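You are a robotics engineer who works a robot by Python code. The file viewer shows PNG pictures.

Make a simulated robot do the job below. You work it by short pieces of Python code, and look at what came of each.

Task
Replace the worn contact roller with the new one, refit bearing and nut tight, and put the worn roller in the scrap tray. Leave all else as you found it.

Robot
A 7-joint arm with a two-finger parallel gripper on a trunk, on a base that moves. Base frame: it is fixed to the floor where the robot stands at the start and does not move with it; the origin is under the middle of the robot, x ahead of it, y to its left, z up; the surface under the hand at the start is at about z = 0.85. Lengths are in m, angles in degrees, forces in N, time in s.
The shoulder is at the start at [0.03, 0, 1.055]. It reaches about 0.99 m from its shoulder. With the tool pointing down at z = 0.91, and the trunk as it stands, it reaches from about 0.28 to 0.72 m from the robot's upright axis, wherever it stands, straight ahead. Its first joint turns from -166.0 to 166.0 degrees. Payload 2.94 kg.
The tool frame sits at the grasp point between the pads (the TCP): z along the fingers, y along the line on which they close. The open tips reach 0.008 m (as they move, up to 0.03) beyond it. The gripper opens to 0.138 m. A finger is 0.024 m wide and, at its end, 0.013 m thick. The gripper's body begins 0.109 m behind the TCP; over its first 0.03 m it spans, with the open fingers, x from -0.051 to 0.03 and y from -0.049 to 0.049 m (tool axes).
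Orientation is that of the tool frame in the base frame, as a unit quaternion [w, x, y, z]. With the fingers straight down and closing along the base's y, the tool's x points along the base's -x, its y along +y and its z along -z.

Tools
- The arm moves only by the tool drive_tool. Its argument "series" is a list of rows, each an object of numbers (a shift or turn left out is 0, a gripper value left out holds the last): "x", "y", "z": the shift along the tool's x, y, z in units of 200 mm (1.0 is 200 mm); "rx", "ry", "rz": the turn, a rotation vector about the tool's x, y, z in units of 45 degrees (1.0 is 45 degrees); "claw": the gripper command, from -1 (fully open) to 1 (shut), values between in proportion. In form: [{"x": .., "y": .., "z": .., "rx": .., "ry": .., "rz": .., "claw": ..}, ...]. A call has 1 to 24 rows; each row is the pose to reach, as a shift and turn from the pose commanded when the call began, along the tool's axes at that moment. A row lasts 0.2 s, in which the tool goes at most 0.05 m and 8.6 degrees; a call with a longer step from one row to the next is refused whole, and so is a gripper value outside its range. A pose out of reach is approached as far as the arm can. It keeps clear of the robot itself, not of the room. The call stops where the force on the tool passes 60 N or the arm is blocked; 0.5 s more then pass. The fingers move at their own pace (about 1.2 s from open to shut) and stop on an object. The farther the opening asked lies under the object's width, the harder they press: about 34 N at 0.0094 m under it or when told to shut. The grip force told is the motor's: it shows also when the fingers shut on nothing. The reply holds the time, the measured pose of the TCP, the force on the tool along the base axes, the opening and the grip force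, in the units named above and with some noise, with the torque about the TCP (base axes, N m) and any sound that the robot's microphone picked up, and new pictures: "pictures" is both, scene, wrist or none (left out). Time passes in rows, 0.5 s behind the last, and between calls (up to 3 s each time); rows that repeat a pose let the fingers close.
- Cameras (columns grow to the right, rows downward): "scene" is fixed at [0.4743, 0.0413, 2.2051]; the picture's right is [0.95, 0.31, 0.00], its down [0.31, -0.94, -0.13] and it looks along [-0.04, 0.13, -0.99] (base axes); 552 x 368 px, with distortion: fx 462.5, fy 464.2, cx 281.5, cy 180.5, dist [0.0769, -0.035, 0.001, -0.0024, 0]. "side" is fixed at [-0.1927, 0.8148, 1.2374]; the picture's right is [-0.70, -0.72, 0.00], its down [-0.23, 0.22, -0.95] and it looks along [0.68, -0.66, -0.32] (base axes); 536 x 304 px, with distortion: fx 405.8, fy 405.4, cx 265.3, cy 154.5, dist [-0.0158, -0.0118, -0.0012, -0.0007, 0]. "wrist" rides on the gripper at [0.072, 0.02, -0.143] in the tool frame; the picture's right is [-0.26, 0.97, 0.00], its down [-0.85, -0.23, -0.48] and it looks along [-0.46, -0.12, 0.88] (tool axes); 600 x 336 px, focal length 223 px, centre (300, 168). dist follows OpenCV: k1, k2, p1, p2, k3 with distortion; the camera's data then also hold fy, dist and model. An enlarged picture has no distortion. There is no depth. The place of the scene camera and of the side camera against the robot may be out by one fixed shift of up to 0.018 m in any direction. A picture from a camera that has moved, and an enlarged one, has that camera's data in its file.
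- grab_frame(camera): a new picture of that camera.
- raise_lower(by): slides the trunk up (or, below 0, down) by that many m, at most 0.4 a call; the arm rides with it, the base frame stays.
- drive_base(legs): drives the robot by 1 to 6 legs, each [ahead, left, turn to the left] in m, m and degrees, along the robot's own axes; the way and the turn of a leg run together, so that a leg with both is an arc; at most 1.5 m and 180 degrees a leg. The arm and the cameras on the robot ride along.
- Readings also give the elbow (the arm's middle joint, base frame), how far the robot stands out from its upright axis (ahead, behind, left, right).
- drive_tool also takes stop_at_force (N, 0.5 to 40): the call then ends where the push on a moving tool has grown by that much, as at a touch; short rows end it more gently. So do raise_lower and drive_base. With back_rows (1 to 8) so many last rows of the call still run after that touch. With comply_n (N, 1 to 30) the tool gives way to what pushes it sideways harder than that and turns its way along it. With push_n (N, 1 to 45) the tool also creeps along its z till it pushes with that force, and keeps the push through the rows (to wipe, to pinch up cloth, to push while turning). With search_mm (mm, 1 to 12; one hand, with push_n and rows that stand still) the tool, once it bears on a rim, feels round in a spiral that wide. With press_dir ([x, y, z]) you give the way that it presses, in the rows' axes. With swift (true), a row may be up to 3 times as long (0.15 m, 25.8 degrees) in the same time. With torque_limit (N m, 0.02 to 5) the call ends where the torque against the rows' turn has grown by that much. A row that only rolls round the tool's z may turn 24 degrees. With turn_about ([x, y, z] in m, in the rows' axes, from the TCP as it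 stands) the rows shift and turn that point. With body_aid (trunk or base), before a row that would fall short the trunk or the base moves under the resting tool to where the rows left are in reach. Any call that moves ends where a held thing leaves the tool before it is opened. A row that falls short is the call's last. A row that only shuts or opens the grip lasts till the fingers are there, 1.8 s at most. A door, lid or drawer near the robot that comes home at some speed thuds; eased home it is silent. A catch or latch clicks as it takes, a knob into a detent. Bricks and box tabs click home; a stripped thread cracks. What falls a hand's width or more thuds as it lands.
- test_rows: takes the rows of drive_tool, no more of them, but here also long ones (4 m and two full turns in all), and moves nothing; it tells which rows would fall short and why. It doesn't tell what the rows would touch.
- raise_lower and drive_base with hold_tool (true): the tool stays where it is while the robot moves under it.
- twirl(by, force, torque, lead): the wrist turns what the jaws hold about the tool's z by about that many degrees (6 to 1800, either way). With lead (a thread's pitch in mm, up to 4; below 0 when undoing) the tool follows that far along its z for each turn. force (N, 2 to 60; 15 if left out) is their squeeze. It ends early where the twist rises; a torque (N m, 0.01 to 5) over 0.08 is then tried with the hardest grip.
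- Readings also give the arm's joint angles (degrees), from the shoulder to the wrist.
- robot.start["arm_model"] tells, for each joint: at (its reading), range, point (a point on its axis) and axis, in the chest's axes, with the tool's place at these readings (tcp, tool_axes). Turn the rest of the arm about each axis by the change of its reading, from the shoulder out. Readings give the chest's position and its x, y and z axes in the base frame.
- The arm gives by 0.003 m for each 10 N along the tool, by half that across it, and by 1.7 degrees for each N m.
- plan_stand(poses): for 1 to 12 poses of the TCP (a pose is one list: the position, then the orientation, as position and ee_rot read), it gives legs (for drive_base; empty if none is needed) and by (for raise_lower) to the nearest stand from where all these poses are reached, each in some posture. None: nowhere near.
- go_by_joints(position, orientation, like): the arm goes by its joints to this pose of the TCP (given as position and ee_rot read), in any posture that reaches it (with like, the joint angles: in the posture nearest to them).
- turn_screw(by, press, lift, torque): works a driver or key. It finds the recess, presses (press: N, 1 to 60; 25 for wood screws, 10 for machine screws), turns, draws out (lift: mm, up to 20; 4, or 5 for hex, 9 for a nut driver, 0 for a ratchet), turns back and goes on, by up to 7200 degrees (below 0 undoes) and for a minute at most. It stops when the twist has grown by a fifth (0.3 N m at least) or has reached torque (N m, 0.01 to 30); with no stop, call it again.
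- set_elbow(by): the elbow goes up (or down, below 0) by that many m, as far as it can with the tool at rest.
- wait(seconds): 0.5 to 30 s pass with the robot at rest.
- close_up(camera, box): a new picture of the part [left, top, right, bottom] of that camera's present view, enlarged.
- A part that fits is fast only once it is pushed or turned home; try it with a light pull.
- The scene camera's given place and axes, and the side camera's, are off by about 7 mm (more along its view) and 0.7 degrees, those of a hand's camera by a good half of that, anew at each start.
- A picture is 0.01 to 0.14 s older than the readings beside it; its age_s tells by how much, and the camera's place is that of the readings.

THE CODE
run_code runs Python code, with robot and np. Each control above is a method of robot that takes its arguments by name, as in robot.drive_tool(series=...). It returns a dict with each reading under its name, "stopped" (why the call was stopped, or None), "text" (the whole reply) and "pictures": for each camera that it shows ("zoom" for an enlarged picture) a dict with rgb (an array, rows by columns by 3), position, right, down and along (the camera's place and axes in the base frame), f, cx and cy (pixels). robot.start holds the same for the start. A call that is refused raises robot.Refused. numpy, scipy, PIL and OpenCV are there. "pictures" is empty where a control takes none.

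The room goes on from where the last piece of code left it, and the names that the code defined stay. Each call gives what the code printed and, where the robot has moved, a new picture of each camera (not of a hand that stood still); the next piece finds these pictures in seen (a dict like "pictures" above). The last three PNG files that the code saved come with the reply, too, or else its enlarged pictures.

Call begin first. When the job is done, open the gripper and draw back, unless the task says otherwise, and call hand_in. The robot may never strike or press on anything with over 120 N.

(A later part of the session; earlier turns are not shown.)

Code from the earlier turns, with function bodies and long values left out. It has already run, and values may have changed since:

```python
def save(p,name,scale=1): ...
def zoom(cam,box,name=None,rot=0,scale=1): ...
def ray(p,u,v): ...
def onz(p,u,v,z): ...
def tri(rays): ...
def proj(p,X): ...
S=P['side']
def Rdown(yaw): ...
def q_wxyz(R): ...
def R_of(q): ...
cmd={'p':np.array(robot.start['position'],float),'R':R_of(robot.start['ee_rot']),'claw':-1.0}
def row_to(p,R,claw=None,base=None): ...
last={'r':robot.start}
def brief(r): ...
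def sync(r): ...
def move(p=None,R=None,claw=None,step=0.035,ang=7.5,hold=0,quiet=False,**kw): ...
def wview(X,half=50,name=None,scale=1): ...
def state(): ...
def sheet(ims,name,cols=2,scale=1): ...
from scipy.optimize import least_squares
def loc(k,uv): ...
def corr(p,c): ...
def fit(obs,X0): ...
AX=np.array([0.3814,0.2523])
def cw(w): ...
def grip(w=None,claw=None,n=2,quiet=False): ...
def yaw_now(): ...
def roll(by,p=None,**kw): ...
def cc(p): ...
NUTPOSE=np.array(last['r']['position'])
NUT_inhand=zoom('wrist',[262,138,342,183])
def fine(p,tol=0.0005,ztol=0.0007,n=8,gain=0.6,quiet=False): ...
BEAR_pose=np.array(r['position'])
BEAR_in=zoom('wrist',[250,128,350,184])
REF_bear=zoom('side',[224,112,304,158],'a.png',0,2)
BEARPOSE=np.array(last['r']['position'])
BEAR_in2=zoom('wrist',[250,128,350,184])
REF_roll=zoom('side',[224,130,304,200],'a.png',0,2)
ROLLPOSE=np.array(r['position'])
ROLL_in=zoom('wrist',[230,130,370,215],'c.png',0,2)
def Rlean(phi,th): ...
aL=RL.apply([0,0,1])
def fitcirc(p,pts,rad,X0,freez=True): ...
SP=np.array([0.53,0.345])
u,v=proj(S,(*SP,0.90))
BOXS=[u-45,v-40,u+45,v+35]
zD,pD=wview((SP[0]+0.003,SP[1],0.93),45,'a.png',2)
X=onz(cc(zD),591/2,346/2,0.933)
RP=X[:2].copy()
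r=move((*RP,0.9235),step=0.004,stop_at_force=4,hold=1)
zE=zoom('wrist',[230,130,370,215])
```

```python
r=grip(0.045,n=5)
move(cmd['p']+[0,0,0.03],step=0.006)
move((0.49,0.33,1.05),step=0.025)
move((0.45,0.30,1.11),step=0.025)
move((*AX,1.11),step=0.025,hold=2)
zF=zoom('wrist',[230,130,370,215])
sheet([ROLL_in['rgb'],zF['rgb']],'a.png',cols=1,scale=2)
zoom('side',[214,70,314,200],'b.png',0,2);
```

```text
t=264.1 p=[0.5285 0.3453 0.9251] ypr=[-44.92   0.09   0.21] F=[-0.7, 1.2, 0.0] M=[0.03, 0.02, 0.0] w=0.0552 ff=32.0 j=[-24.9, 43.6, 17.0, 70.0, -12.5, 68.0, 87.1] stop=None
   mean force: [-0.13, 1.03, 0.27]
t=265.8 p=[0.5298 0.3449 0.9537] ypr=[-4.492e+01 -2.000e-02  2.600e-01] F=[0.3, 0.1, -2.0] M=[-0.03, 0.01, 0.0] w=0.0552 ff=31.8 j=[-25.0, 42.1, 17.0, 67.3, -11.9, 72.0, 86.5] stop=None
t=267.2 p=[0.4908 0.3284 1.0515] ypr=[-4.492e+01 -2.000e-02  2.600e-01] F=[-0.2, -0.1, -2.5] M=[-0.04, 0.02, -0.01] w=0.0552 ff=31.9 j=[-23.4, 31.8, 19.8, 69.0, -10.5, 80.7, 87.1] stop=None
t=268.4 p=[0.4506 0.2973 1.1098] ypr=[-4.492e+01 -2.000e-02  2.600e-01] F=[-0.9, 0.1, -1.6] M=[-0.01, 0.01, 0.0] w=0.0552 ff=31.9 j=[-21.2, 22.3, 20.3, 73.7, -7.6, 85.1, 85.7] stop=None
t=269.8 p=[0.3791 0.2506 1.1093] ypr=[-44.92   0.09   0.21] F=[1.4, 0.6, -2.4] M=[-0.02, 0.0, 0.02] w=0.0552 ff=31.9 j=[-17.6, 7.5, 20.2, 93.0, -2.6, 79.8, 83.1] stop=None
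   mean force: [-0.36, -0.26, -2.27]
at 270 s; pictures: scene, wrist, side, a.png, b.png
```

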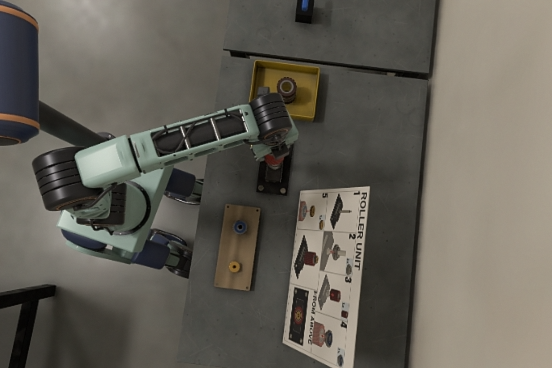

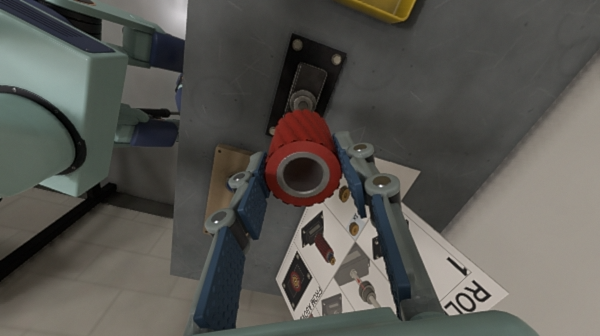

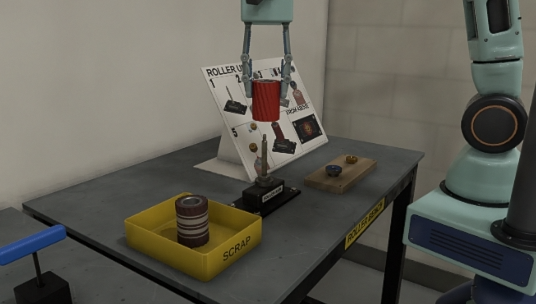

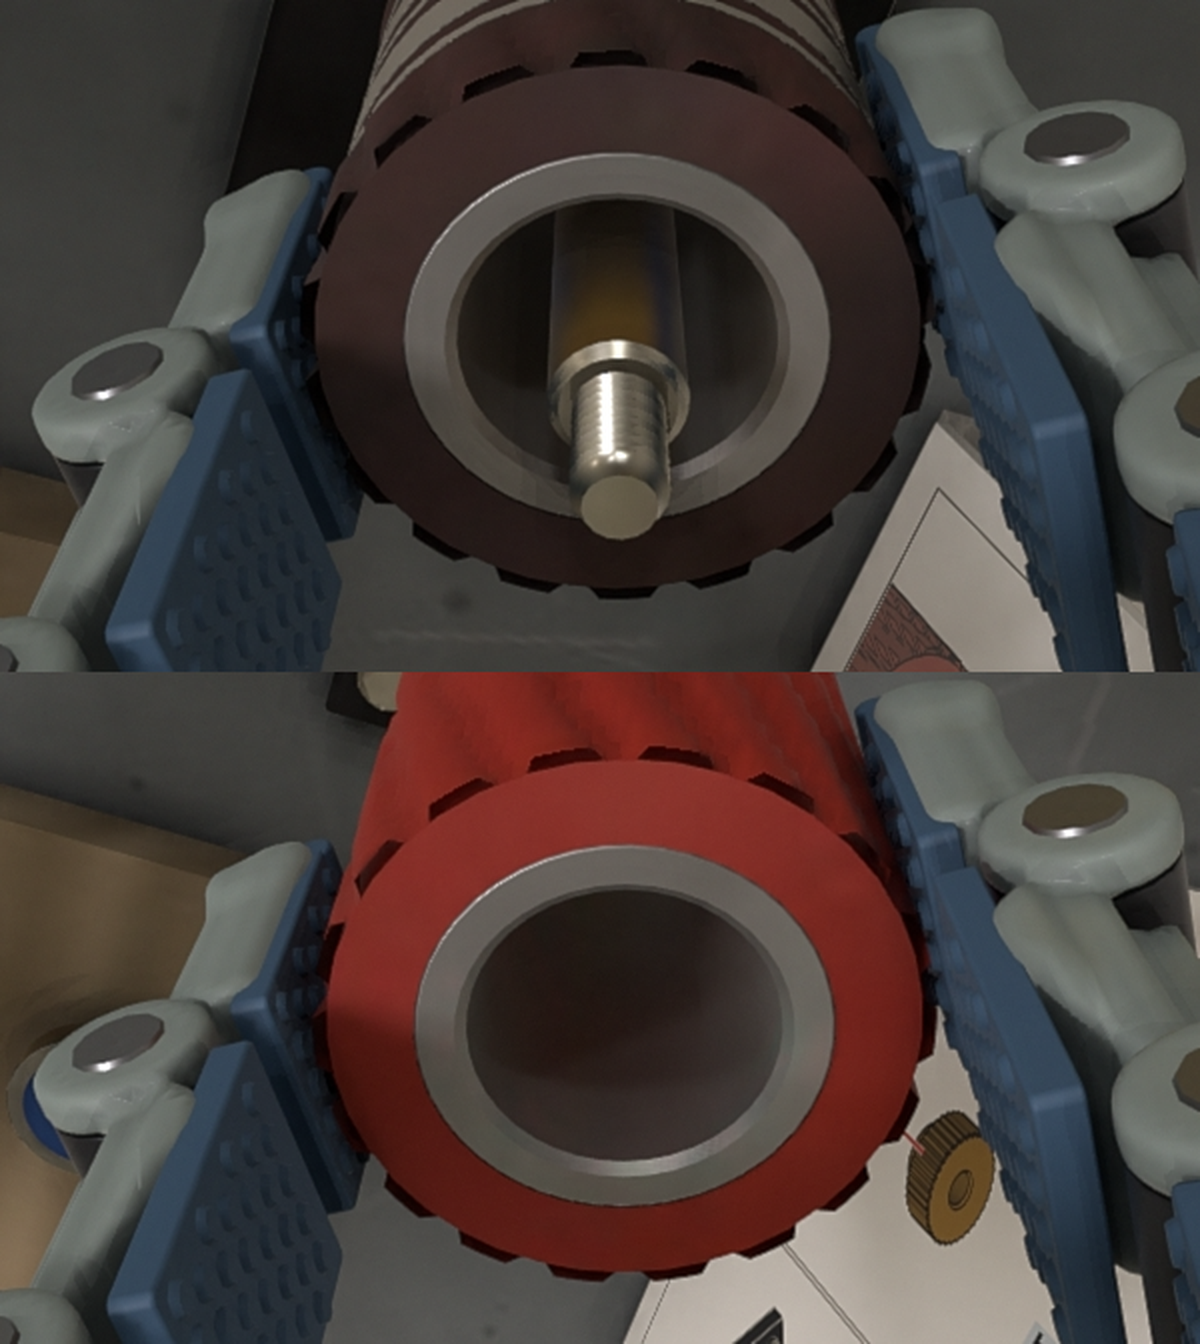

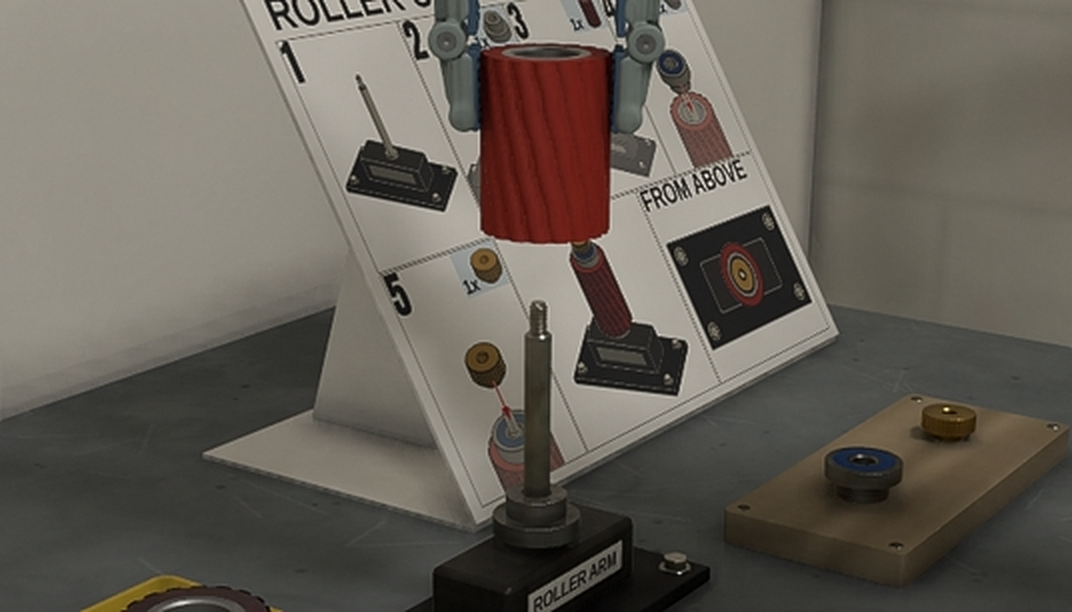

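```python
from scipy import ndimage as ndi
def edge_pts(p,c,rx,ry,feat,angles,span=0.12,sign=1):
    f=ndi.gaussian_filter(feat(p['rgb'].astype(float)),0.8); out=[]
    for a in np.radians(angles):
        t=np.linspace(1-span,1+span,81); u=c[0]+rx*t*np.cos(a); v=c[1]+ry*t*np.sin(a)
        g=np.gradient(ndi.map_coordinates(f,[v,u],order=1,mode='nearest'))*sign
        k=np.argmax(g); out.append((u[k]+0.5,v[k]+0.5))
    return np.array(out)
def fitc(p,pts,rad,X0):
    def res(x): return [(np.linalg.norm(onz(p,u,v,x[2])[:2]-x[:2])-rad)*1000 for u,v in pts]
    s=least_squares(res,np.array(X0,float),x_scale=0.001,loss='soft_l1',f_scale=0.1); return s.x,np.median(np.abs(s.fun))
redness=lambda I:(I[...,0]-I[...,1])/(I.sum(-1)+30)
ang=[a for a in range(0,360,8) if not 65<a<115]
e1=edge_pts(ROLL_in,(309,168),106,91,redness,ang); e2=edge_pts(zF,(312,177),105,90,redness,ang)
c1,q1=fitc(cc(ROLL_in),e1,0.01865,(*AX,0.984)); c2,q2=fitc(cc(zF),e2,0.01865,(*AX,1.118))
pF=np.array(last['r']['position'])
print(c1,q1,c1-ROLLPOSE); print(c2,q2,c2-pF)
dR=(c2-pF)-(c1-ROLLPOSE); TGT=ROLLPOSE-dR; print('target',TGT)
move((*TGT[:2],1.085),step=0.01,hold=1)
r=move((*TGT[:2],TGT[2]+0.018),step=0.004,stop_at_force=4,hold=1)
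zG=zoom('wrist',[230,130,370,215],'a.png',0,2); zoom('side',[224,130,304,200],'b.png',0,2);
```

```text
[0.3814739  0.25263552 0.98570554] 0.025291131471934236 [-0.0003261   0.00023552  0.01140554]
[0.38005672 0.24985023 1.11698106] 0.022342507824794217 [ 0.00095672 -0.00074977  0.00768106]
target [0.38051718 0.25338529 0.97802448]
t=270.8 p=[0.3795 0.2509 1.085 ] ypr=[-4.492e+01 -2.000e-02  2.600e-01] F=[-0.8, 0.0, -1.5] M=[0.01, 0.01, 0.03] w=0.0552 ff=31.3 j=[-17.8, 8.0, 20.2, 96.4, -2.9, 75.9, 83.5] stop=None
t=275.8 p=[0.3794 0.2522 0.9942] ypr=[-44.92  -0.06   0.15] F=[0.0, 0.1, -2.1] M=[0.0, 0.01, 0.0] w=0.0552 ff=31.3 j=[-18.5, 12.2, 19.6, 106.7, -4.7, 61.8, 85.0] stop=None
at 276 s; pictures: scene, wrist, side, a.png, b.png
```

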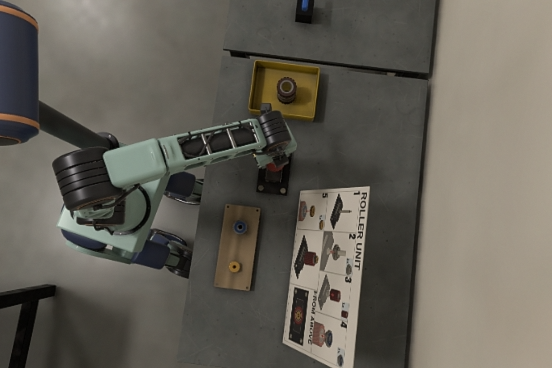

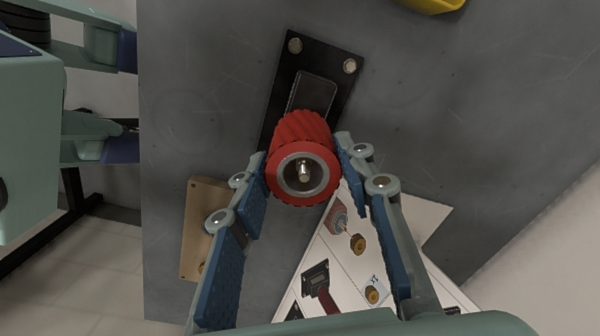

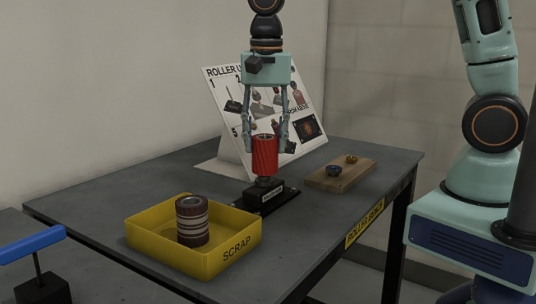

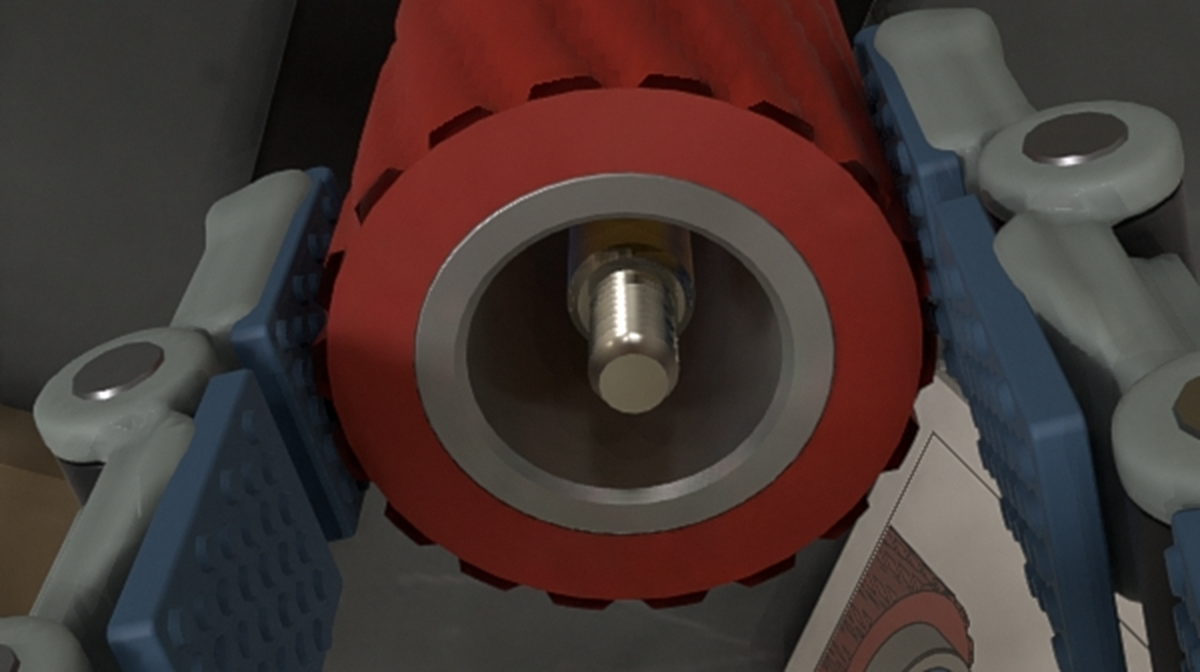

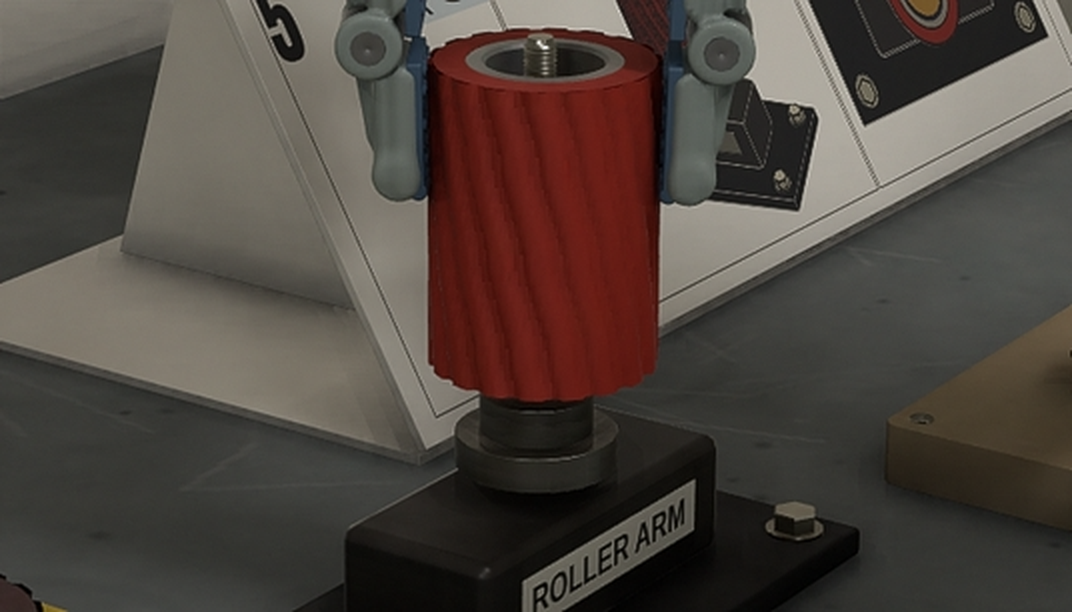

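```python
C2=cmd['p'][:2]+[0.0011,0.0012]
r=move((*C2,0.991),step=0.001,hold=1)
r=move((*C2,0.972),step=0.001,stop_at_force=6)
r=state(); print(brief(r))
zG=zoom('wrist',[230,130,370,215],'a.png',0,2); zoom('side',[224,130,304,200],'b.png',0,2);
```

```text
t=277.3 p=[0.3811 0.2535 0.9901] ypr=[-4.492e+01 -2.000e-02  2.600e-01] F=[-0.1, 0.4, -2.8] M=[0.01, 0.0, -0.04] w=0.0552 ff=31.6 j=[-18.7, 12.6, 19.6, 106.9, -4.9, 61.1, 85.2] stop=None
t=281.6 p=[0.3805 0.2524 0.9769] ypr=[-44.92   0.09   0.21] F=[0.3, 0.5, -3.0] M=[0.05, 0.05, -0.01] w=0.0552 ff=31.4 j=[-18.9, 13.6, 19.4, 108.0, -5.2, 59.1, 85.6] stop=stopped in row 19: the force on the tool changed by as much as was asked; the commanded pose now lies on the row's line, as far along as the tool got
t=282.1 p=[0.3804 0.2524 0.977 ] ypr=[-4.492e+01 -2.000e-02  2.600e-01] F=[-0.3, -0.2, -2.6] M=[0.0, 0.01, 0.02] w=0.0552 ff=31.0 j=[-19.0, 13.6, 19.4, 108.0, -5.3, 59.1, 85.6] stop=None
   mean force: [-0.48, -0.05, -2.31]
at 282 s; pictures: scene, wrist, side, a.png, b.png
```

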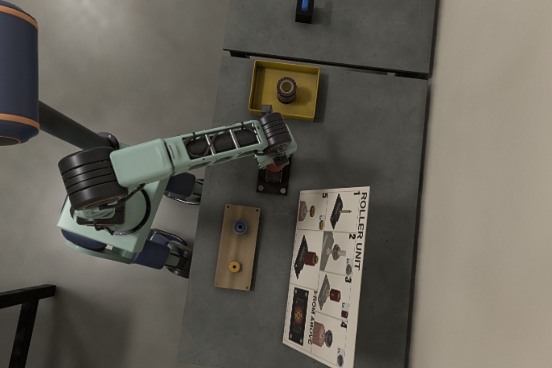

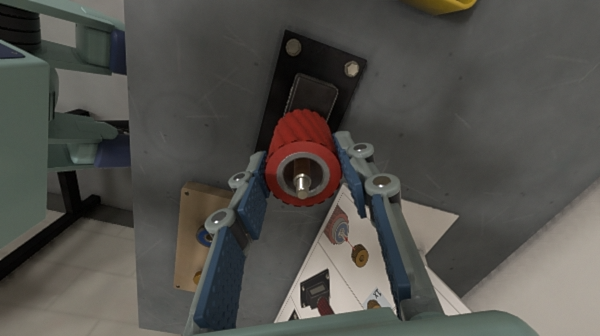

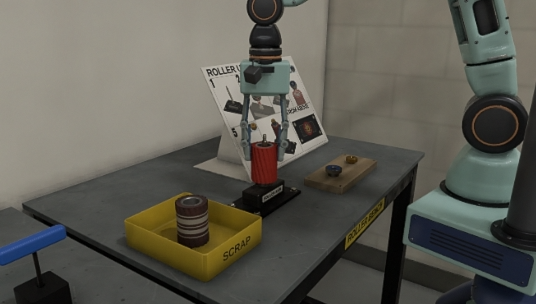

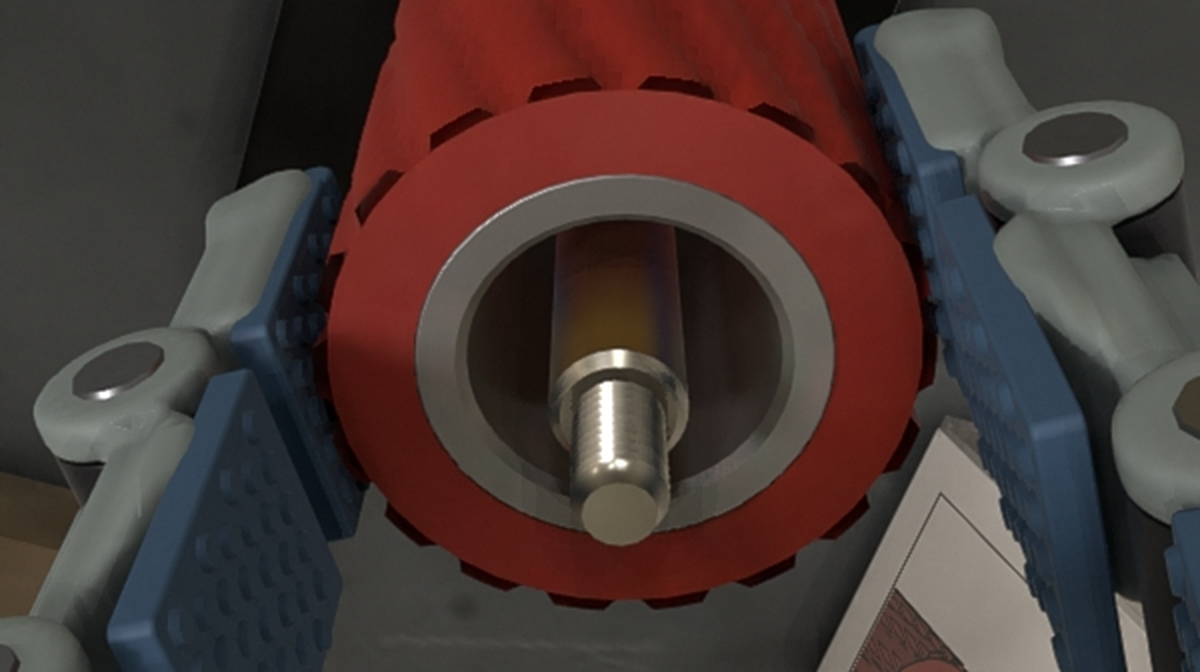

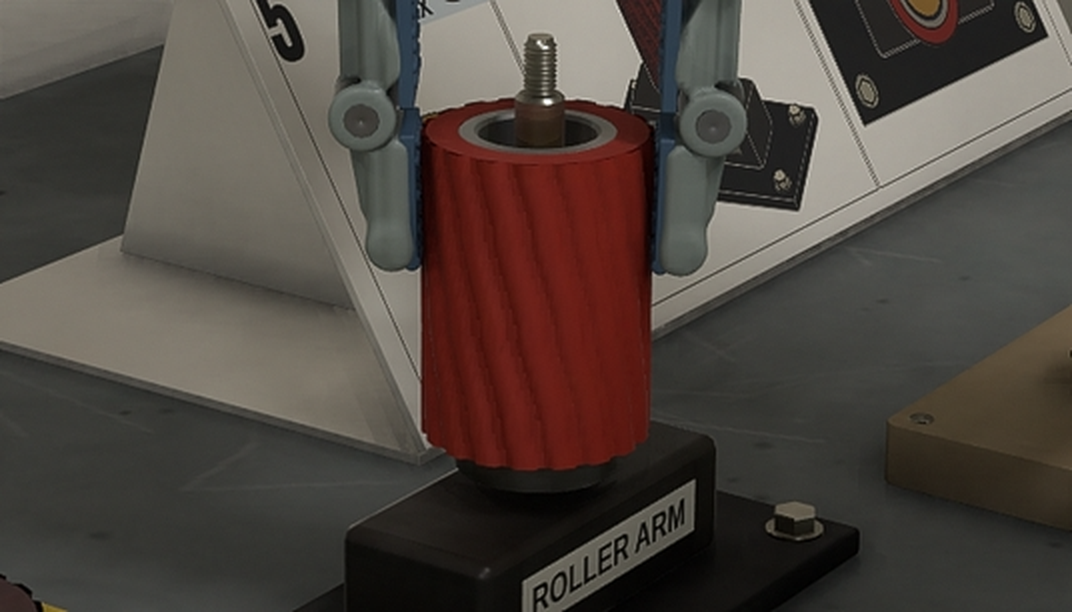

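```python
grip(0.06,n=2); grip(0.078,n=2)
zH=zoom('side',[224,130,304,200])
move((*AX,1.07),step=0.02,hold=1)
zI,_=wview((*AX,0.99),45)
move((*BEARPOSE[:2],1.07),claw=cw(0.056))
move((*BEARPOSE[:2],0.945),hold=1)
r=move((*BEARPOSE[:2],0.9075),step=0.003,stop_at_force=4,hold=1)
zJ=zoom('wrist',[250,128,350,184])
sheet([REF_roll['rgb'],zH['rgb'],zI['rgb'],BEAR_in['rgb'],BEAR_in2['rgb'],zJ['rgb']],'a.png')
```

```text
t=282.8 p=[0.3806 0.253  0.9769] ypr=[-4.492e+01 -2.000e-02  2.600e-01] F=[-0.3, -0.1, 0.9] M=[0.02, -0.02, 0.01] w=0.0602 ff=0.1 j=[-19.0, 13.7, 19.4, 107.8, -5.3, 59.2, 85.6] stop=None
   mean force: [-0.01, -0.07, -0.56]
t=283.6 p=[0.3808 0.2528 0.9766] ypr=[-4.492e+01 -2.000e-02  2.600e-01] F=[0.2, 0.2, -0.1] M=[-0.04, -0.03, -0.02] w=0.0778 ff=0.0 j=[-19.0, 13.7, 19.4, 107.9, -5.3, 59.1, 85.6] stop=None
   mean force: [-0.19, -0.3, -0.02]
t=285.0 p=[0.3813 0.2518 1.0702] ypr=[-44.92  -0.08   0.41] F=[0.1, 0.2, 0.0] M=[0.04, -0.03, 0.01] w=0.0778 ff=0.1 j=[-18.4, 8.6, 19.4, 98.1, -3.0, 73.5, 83.5] stop=None
t=286.8 p=[0.3462 0.0476 1.0704] ypr=[-4.492e+01  3.000e-02  3.600e-01] F=[0.6, 0.0, -0.6] M=[-0.05, 0.01, -0.02] w=0.0563 ff=0.1 j=[-3.7, -9.3, 4.0, 117.2, 0.9, 71.9, 52.5] stop=None
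t=288.1 p=[0.3462 0.0511 0.944 ] ypr=[-44.92   0.09   0.21] F=[-0.6, 0.2, 0.1] M=[0.0, -0.03, 0.01] w=0.0563 ff=0.0 j=[-4.0, -0.7, 5.0, 131.0, 0.2, 49.5, 53.9] stop=None
t=291.2 p=[0.3472 0.052  0.9067] ypr=[-44.92   0.09   0.21] F=[0.1, -0.5, -0.7] M=[0.0, -0.02, 0.03] w=0.0563 ff=0.1 j=[-4.2, 3.8, 5.1, 133.6, -0.4, 42.4, 54.6] stop=None
at 291 s; pictures: scene, wrist, side, a.png
```

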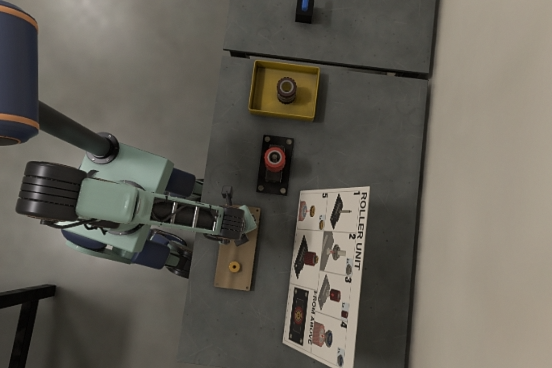

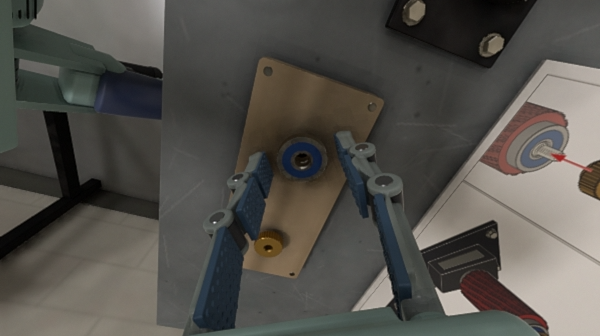

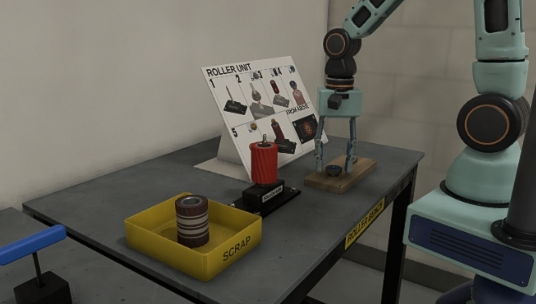

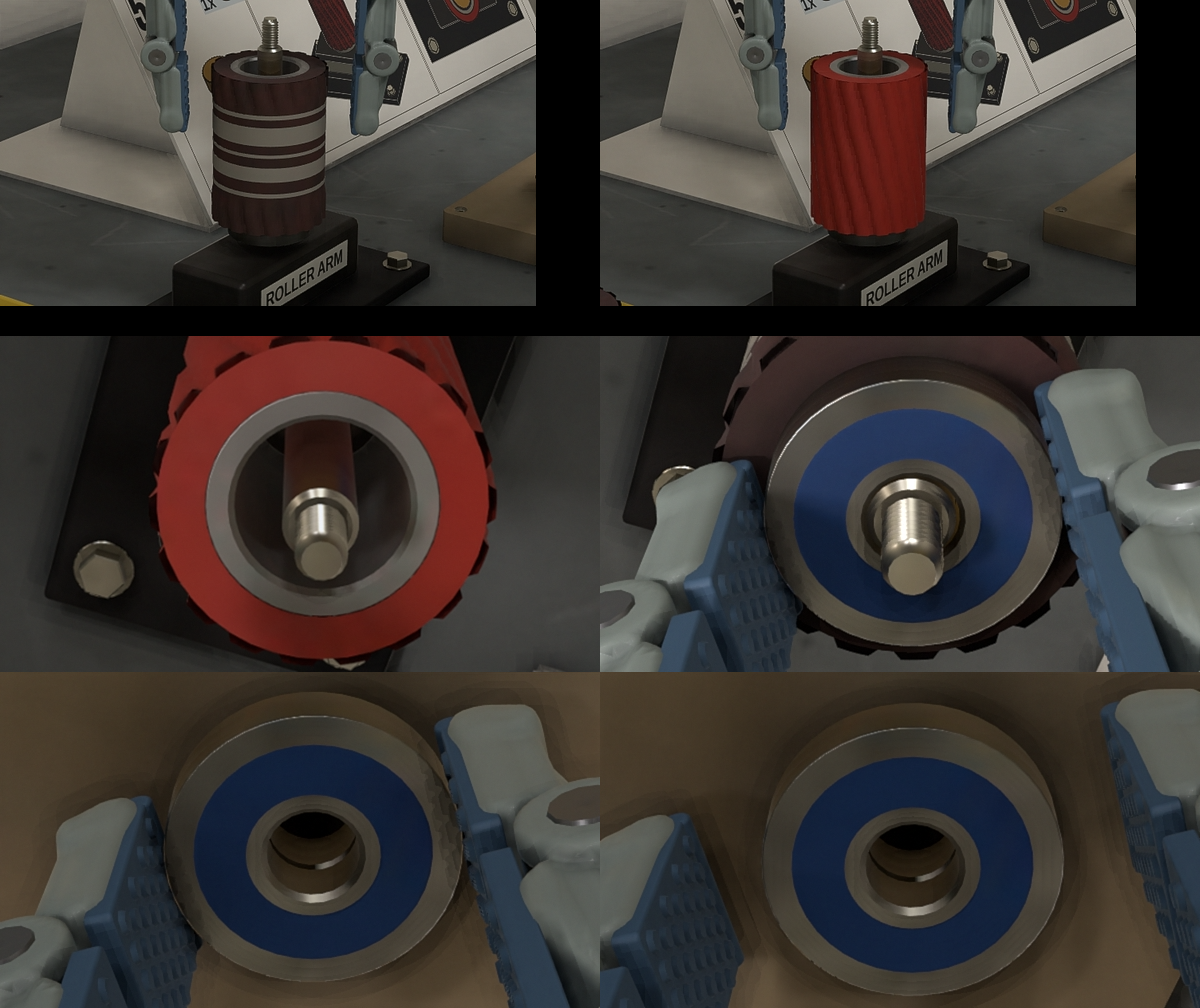

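```python
fine(BEARPOSE,n=4,ztol=0.0008,tol=0.0008)
r=grip(0.029,n=5)
move(cmd['p']+[0,0,0.03],step=0.006)
move((*BEARPOSE[:2],1.07))
move((*AX,1.07),hold=1)
move((*AX,1.056),step=0.003,hold=2)
zK=zoom('wrist',[250,128,350,184]); pK=np.array(last['r']['position'])
blue=lambda I:(I[...,2]-I[...,0])/(I.sum(-1)+30)
ang=list(range(0,360,8))
e1=edge_pts(BEAR_in,(313,179),119,107,blue,ang,sign=-1); e2=edge_pts(zK,(313,184),119,107,blue,ang,span=0.18,sign=-1)
c1,q1=fitc(cc(BEAR_in),e1,0.016,(*AX,0.994)); c2,q2=fitc(cc(zK),e2,0.016,(*AX,1.04))
print(c1,q1,c1-BEAR_pose); print(c2,q2,c2-pK)
sheet([BEAR_in['rgb'],zK['rgb']],'a.png'); zoom('side',[224,112,304,158],'b.png',0,2);
```

```text
fine 1 cmd [0.3467 0.0496 0.909 ] t=291.9 p=[0.3467 0.0509 0.909 ] ypr=[-4.492e+01 -2.000e-02  2.600e-01] F=[-0.5, -0.2, 0.6] M=[0.01, -0.02, 0.01] w=0.0563 ff=0.1 j=[-4.1, 3.3, 5.0, 133.6, -0.3, 42.8, 54.4] stop=None
t=293.5 p=[0.3466 0.0509 0.9091] ypr=[-4.492e+01 -2.000e-02  2.600e-01] F=[-1.8, 0.0, 1.1] M=[-0.06, 0.04, 0.02] w=0.0395 ff=34.1 j=[-4.1, 3.3, 5.0, 133.6, -0.3, 42.9, 54.4] stop=None
   mean force: [-0.34, -0.15, 0.64]
t=295.1 p=[0.3461 0.0499 0.9389] ypr=[-4.492e+01 -2.000e-02  2.600e-01] F=[-0.8, 0.2, -1.5] M=[-0.01, -0.01, -0.05] w=0.0395 ff=33.6 j=[-4.0, 0.0, 4.9, 131.4, 0.1, 48.4, 53.8] stop=None
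t=296.4 p=[0.3467 0.0523 1.0681] ypr=[-44.92   0.09   0.21] F=[-0.4, -0.2, -0.3] M=[0.02, -0.01, 0.0] w=0.0395 ff=34.0 j=[-3.8, -9.2, 4.8, 117.4, 0.9, 71.6, 53.3] stop=None
t=298.1 p=[0.3788 0.2532 1.0674] ypr=[-4.492e+01  3.000e-02  3.600e-01] F=[-0.6, -0.5, -1.1] M=[0.01, 0.02, 0.04] w=0.0395 ff=34.2 j=[-17.8, 8.7, 20.2, 98.6, -3.1, 73.0, 83.7] stop=None
t=299.5 p=[0.3816 0.254  1.0546] ypr=[-4.492e+01 -2.000e-02  2.600e-01] F=[-0.7, -0.4, -1.3] M=[-0.01, 0.03, -0.01] w=0.0395 ff=34.2 j=[-18.1, 9.6, 20.1, 99.7, -3.5, 71.1, 84.1] stop=None
   mean force: [-0.21, 0.39, -0.67]
[0.38299551 0.25213277 0.99258633] 0.02018416791755781 [ 0.00089551 -0.00076723 -0.01801367]
[0.38448974 0.25214419 1.03528449] 0.02523022883966705 [ 0.00288974 -0.00185581 -0.01931551]
at 300 s; pictures: scene, wrist, side, a.png, b.png
```

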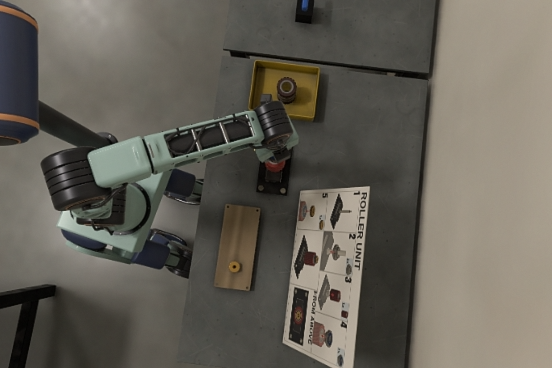

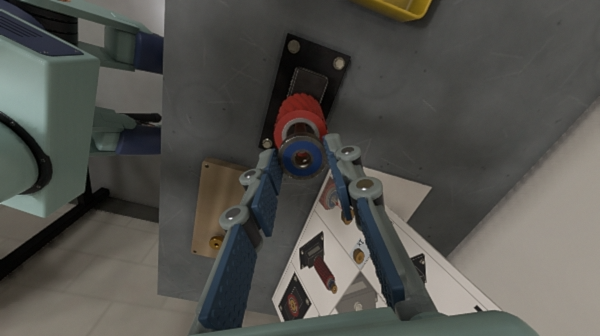

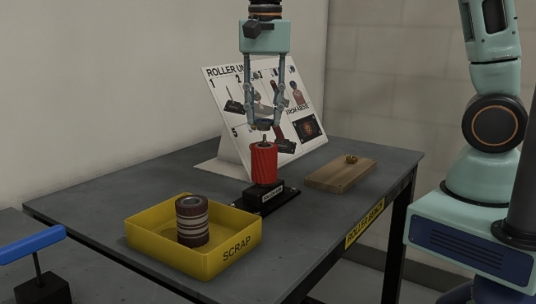

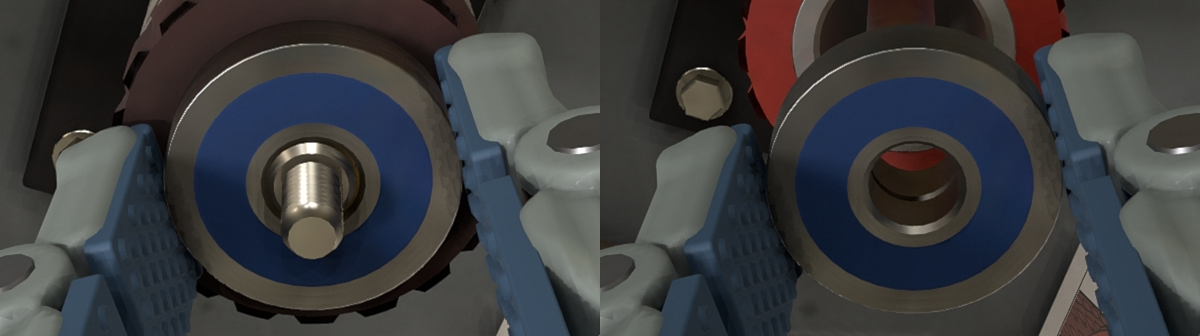

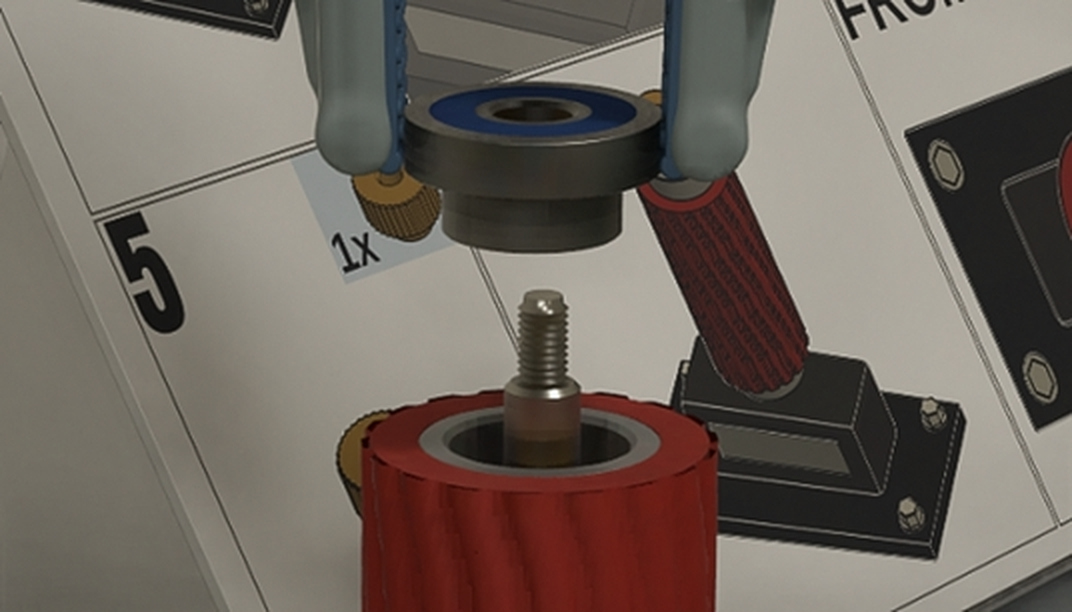

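```python
C3=cmd['p'][:2]+[-0.0007,-0.0006]
r=move((*C3,1.035),step=0.0015,stop_at_force=4,hold=1)
zL=zoom('wrist',[250,128,350,184]); zM=zoom('side',[224,112,304,158])
sheet([zL['rgb'],zM['rgb']],'a.png',cols=1,scale=2)
```

```text
t=302.9 p=[0.3805 0.2529 1.0335] ypr=[-4.492e+01 -2.000e-02  2.600e-01] F=[1.0, -0.4, -1.4] M=[0.0, 0.01, 0.0] w=0.0395 ff=33.3 j=[-18.1, 10.2, 19.9, 102.3, -3.8, 67.9, 84.2] stop=None
at 303 s; pictures: scene, wrist, side, a.png
```

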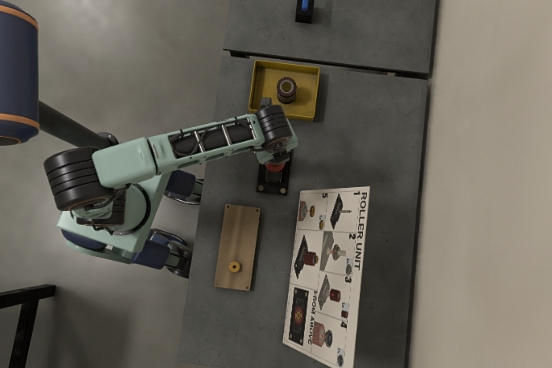

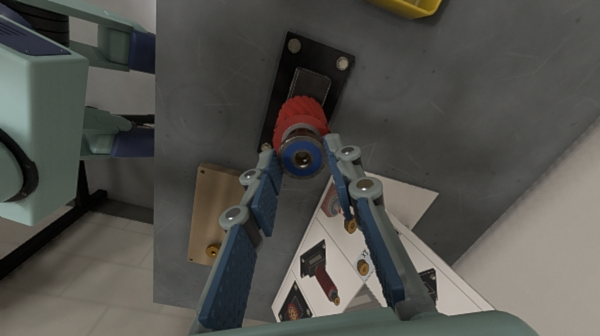

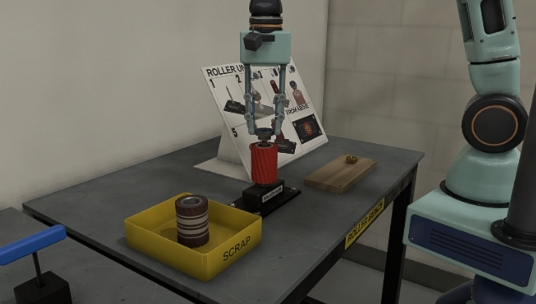

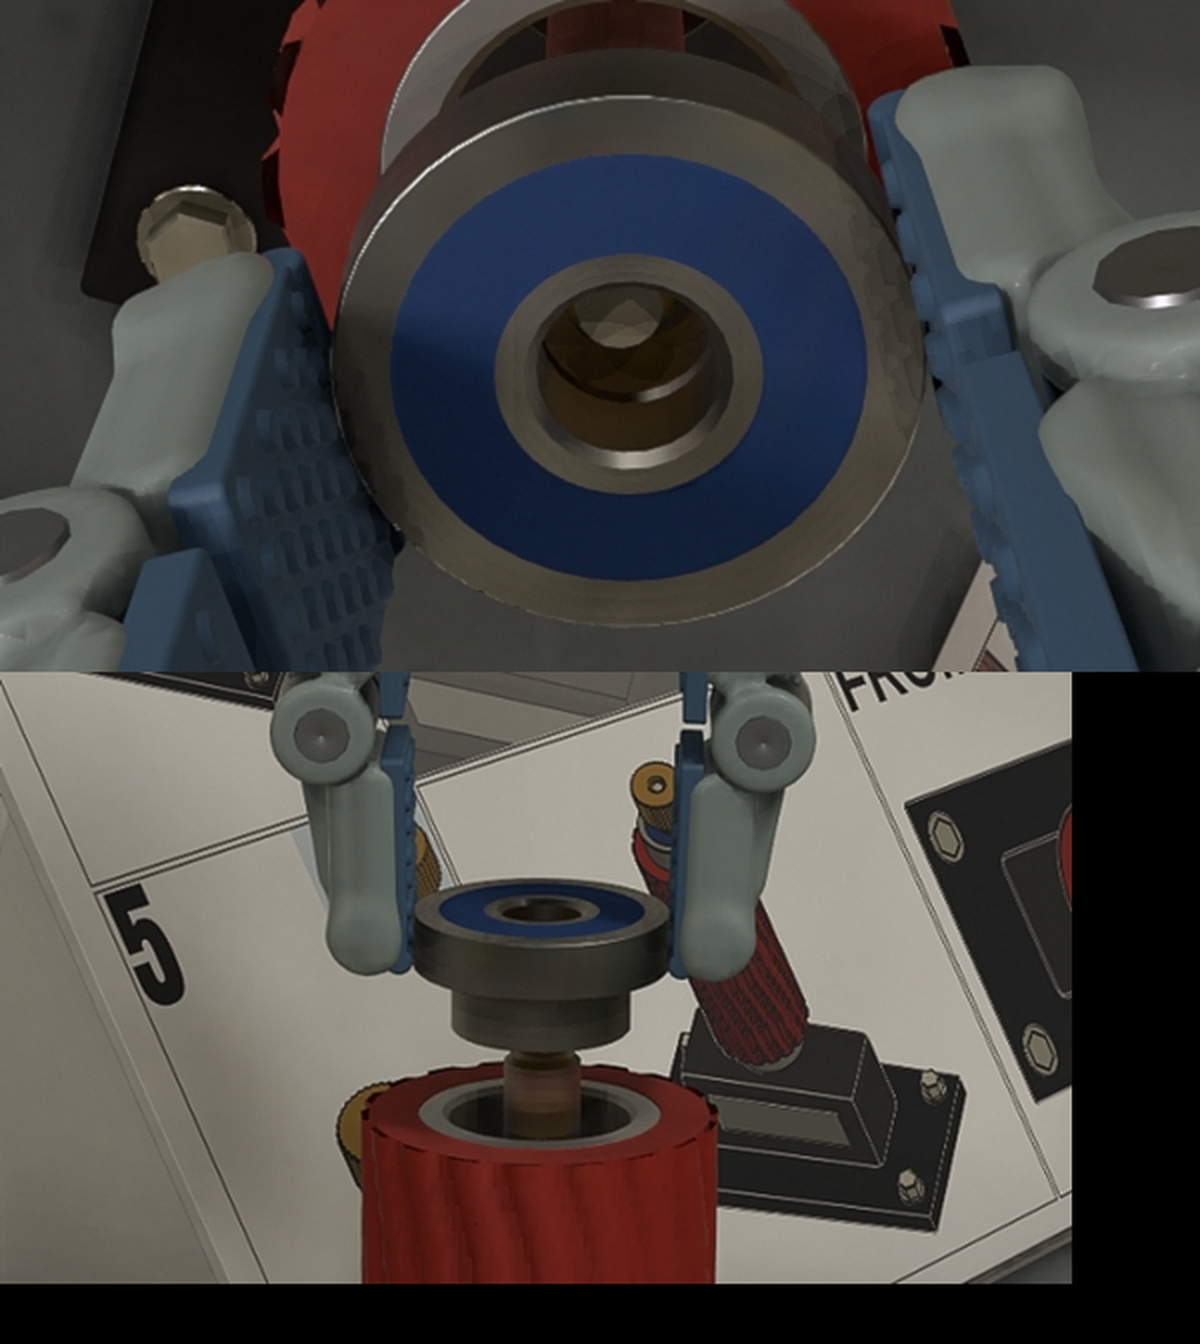

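```python
r=move((*C3,1.018),step=0.001,stop_at_force=6)
if not r['stopped']: r=move((*C3,1.006),step=0.001,stop_at_force=6)
r=state(); print(brief(r))
zL=zoom('wrist',[250,128,350,184]); zM=zoom('side',[224,112,304,158])
sheet([zL['rgb'],zM['rgb']],'a.png',cols=1,scale=2)
```

```text
t=306.5 p=[0.3805 0.2533 1.0173] ypr=[-44.92   0.09   0.21] F=[-0.6, 0.8, -0.1] M=[0.02, 0.02, 0.01] w=0.0395 ff=33.4 j=[-18.2, 10.9, 19.9, 104.2, -4.1, 65.3, 84.5] stop=None
t=309.3 p=[0.381  0.253  1.0098] ypr=[-4.492e+01  3.000e-02  3.600e-01] F=[-0.4, 2.4, 0.5] M=[0.04, 0.01, 0.02] w=0.0395 ff=34.1 j=[-18.3, 11.3, 19.8, 105.0, -4.2, 64.1, 84.5] stop=stopped in row 11: the force on the tool changed by as much as was asked; the commanded pose now lies on the row's line, as far along as the tool got
t=309.8 p=[0.381  0.253  1.0098] ypr=[-44.92   0.13   0.32] F=[-3.0, 2.0, 0.1] M=[0.04, 0.03, 0.02] w=0.0395 ff=33.5 j=[-18.3, 11.4, 19.8, 104.9, -4.2, 64.2, 84.5] stop=None
   mean force: [-1.7, 2.11, 0.33]
at 310 s; pictures: scene, wrist, side, a.png
```

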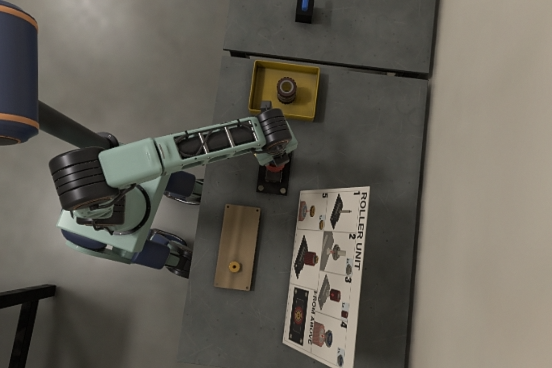

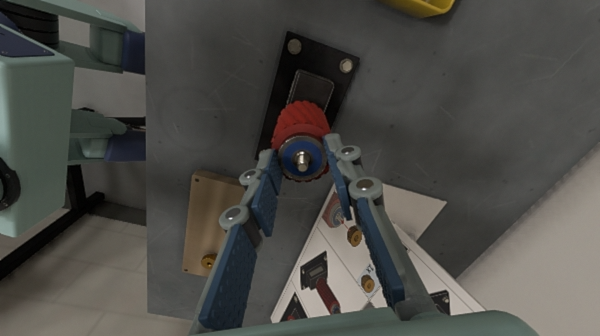

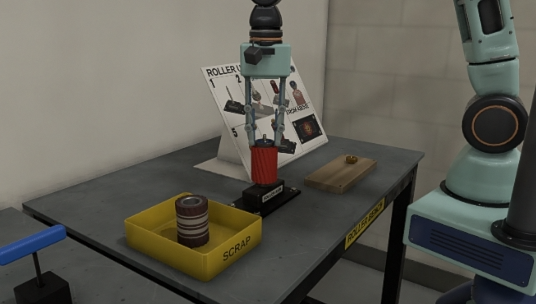

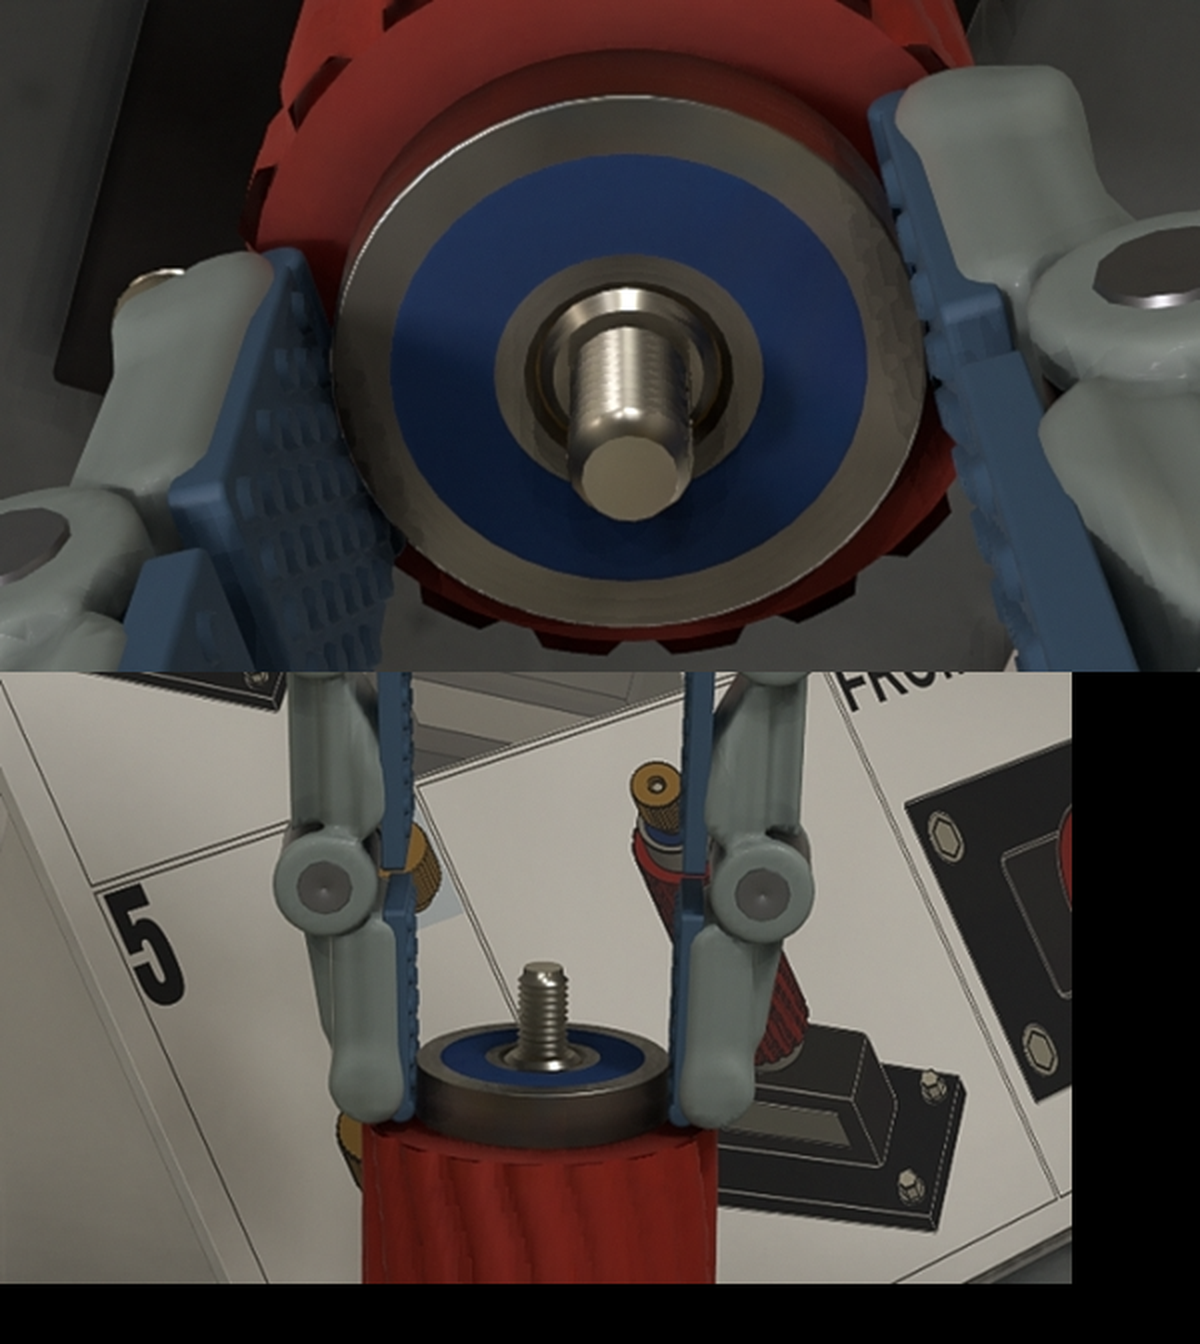

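```python
grip(0.056,n=3)
move((*AX,1.07),step=0.015)
zM=zoom('side',[224,112,304,158])
move((*NUTPOSE[:2],1.07),claw=cw(0.045))
move((*NUTPOSE[:2],0.935),hold=1)
r=move((*NUTPOSE[:2],0.8995),step=0.003,stop_at_force=4,hold=1)
fine(NUTPOSE,n=5,ztol=0.0008,tol=0.0005)
zO=zoom('wrist',[262,138,342,183])
sheet([REF_bear['rgb'],zM['rgb'],NUT_inhand['rgb'],zO['rgb']],'a.png')
```

```text
t=310.8 p=[0.383  0.2526 1.0105] ypr=[-44.92   0.13   0.32] F=[0.1, 0.2, -0.5] M=[0.04, 0.02, 0.0] w=0.0557 ff=0.1 j=[-18.2, 11.5, 19.7, 104.7, -4.2, 64.3, 84.4] stop=None
   mean force: [-0.84, 0.66, -0.13]
t=312.3 p=[0.3822 0.2515 1.0692] ypr=[-44.92   0.13   0.32] F=[0.9, -0.4, 0.2] M=[-0.04, -0.03, 0.0] w=0.0557 ff=0.1 j=[-18.0, 8.7, 19.7, 98.1, -2.9, 73.6, 83.3] stop=None
t=314.6 p=[ 0.3634 -0.055   1.069 ] ypr=[-45.03   0.28   0.38] F=[-0.5, 0.7, -0.1] M=[-0.02, 0.03, 0.01] w=0.0449 ff=0.0 j=[4.7, -6.1, -4.6, 114.3, 0.0, 71.7, 35.6] stop=None
t=315.9 p=[ 0.3659 -0.0564  0.9354] ypr=[-45.03   0.09   0.21] F=[-0.2, -0.4, 0.2] M=[-0.01, -0.02, -0.01] w=0.0449 ff=0.0 j=[5.0, 3.4, -4.8, 128.1, 0.7, 48.4, 34.8] stop=None
t=318.7 p=[ 0.3659 -0.0545  0.8995] ypr=[-45.03   0.09   0.21] F=[0.3, 0.3, -0.6] M=[0.03, -0.01, 0.03] w=0.0449 ff=0.0 j=[5.1, 7.7, -4.8, 130.4, 1.3, 41.9, 34.3] stop=None
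fine 4 cmd [ 0.3667 -0.0551  0.8987] t=321.6 p=[ 0.3656 -0.0561  0.8988] ypr=[-45.03   0.09   0.21] F=[0.2, 1.3, -0.2] M=[0.01, 0.02, 0.0] w=0.0449 ff=0.1 j=[5.1, 7.6, -4.8, 130.6, 1.3, 41.8, 34.2] stop=None
at 322 s; pictures: scene, wrist, side, a.png
```

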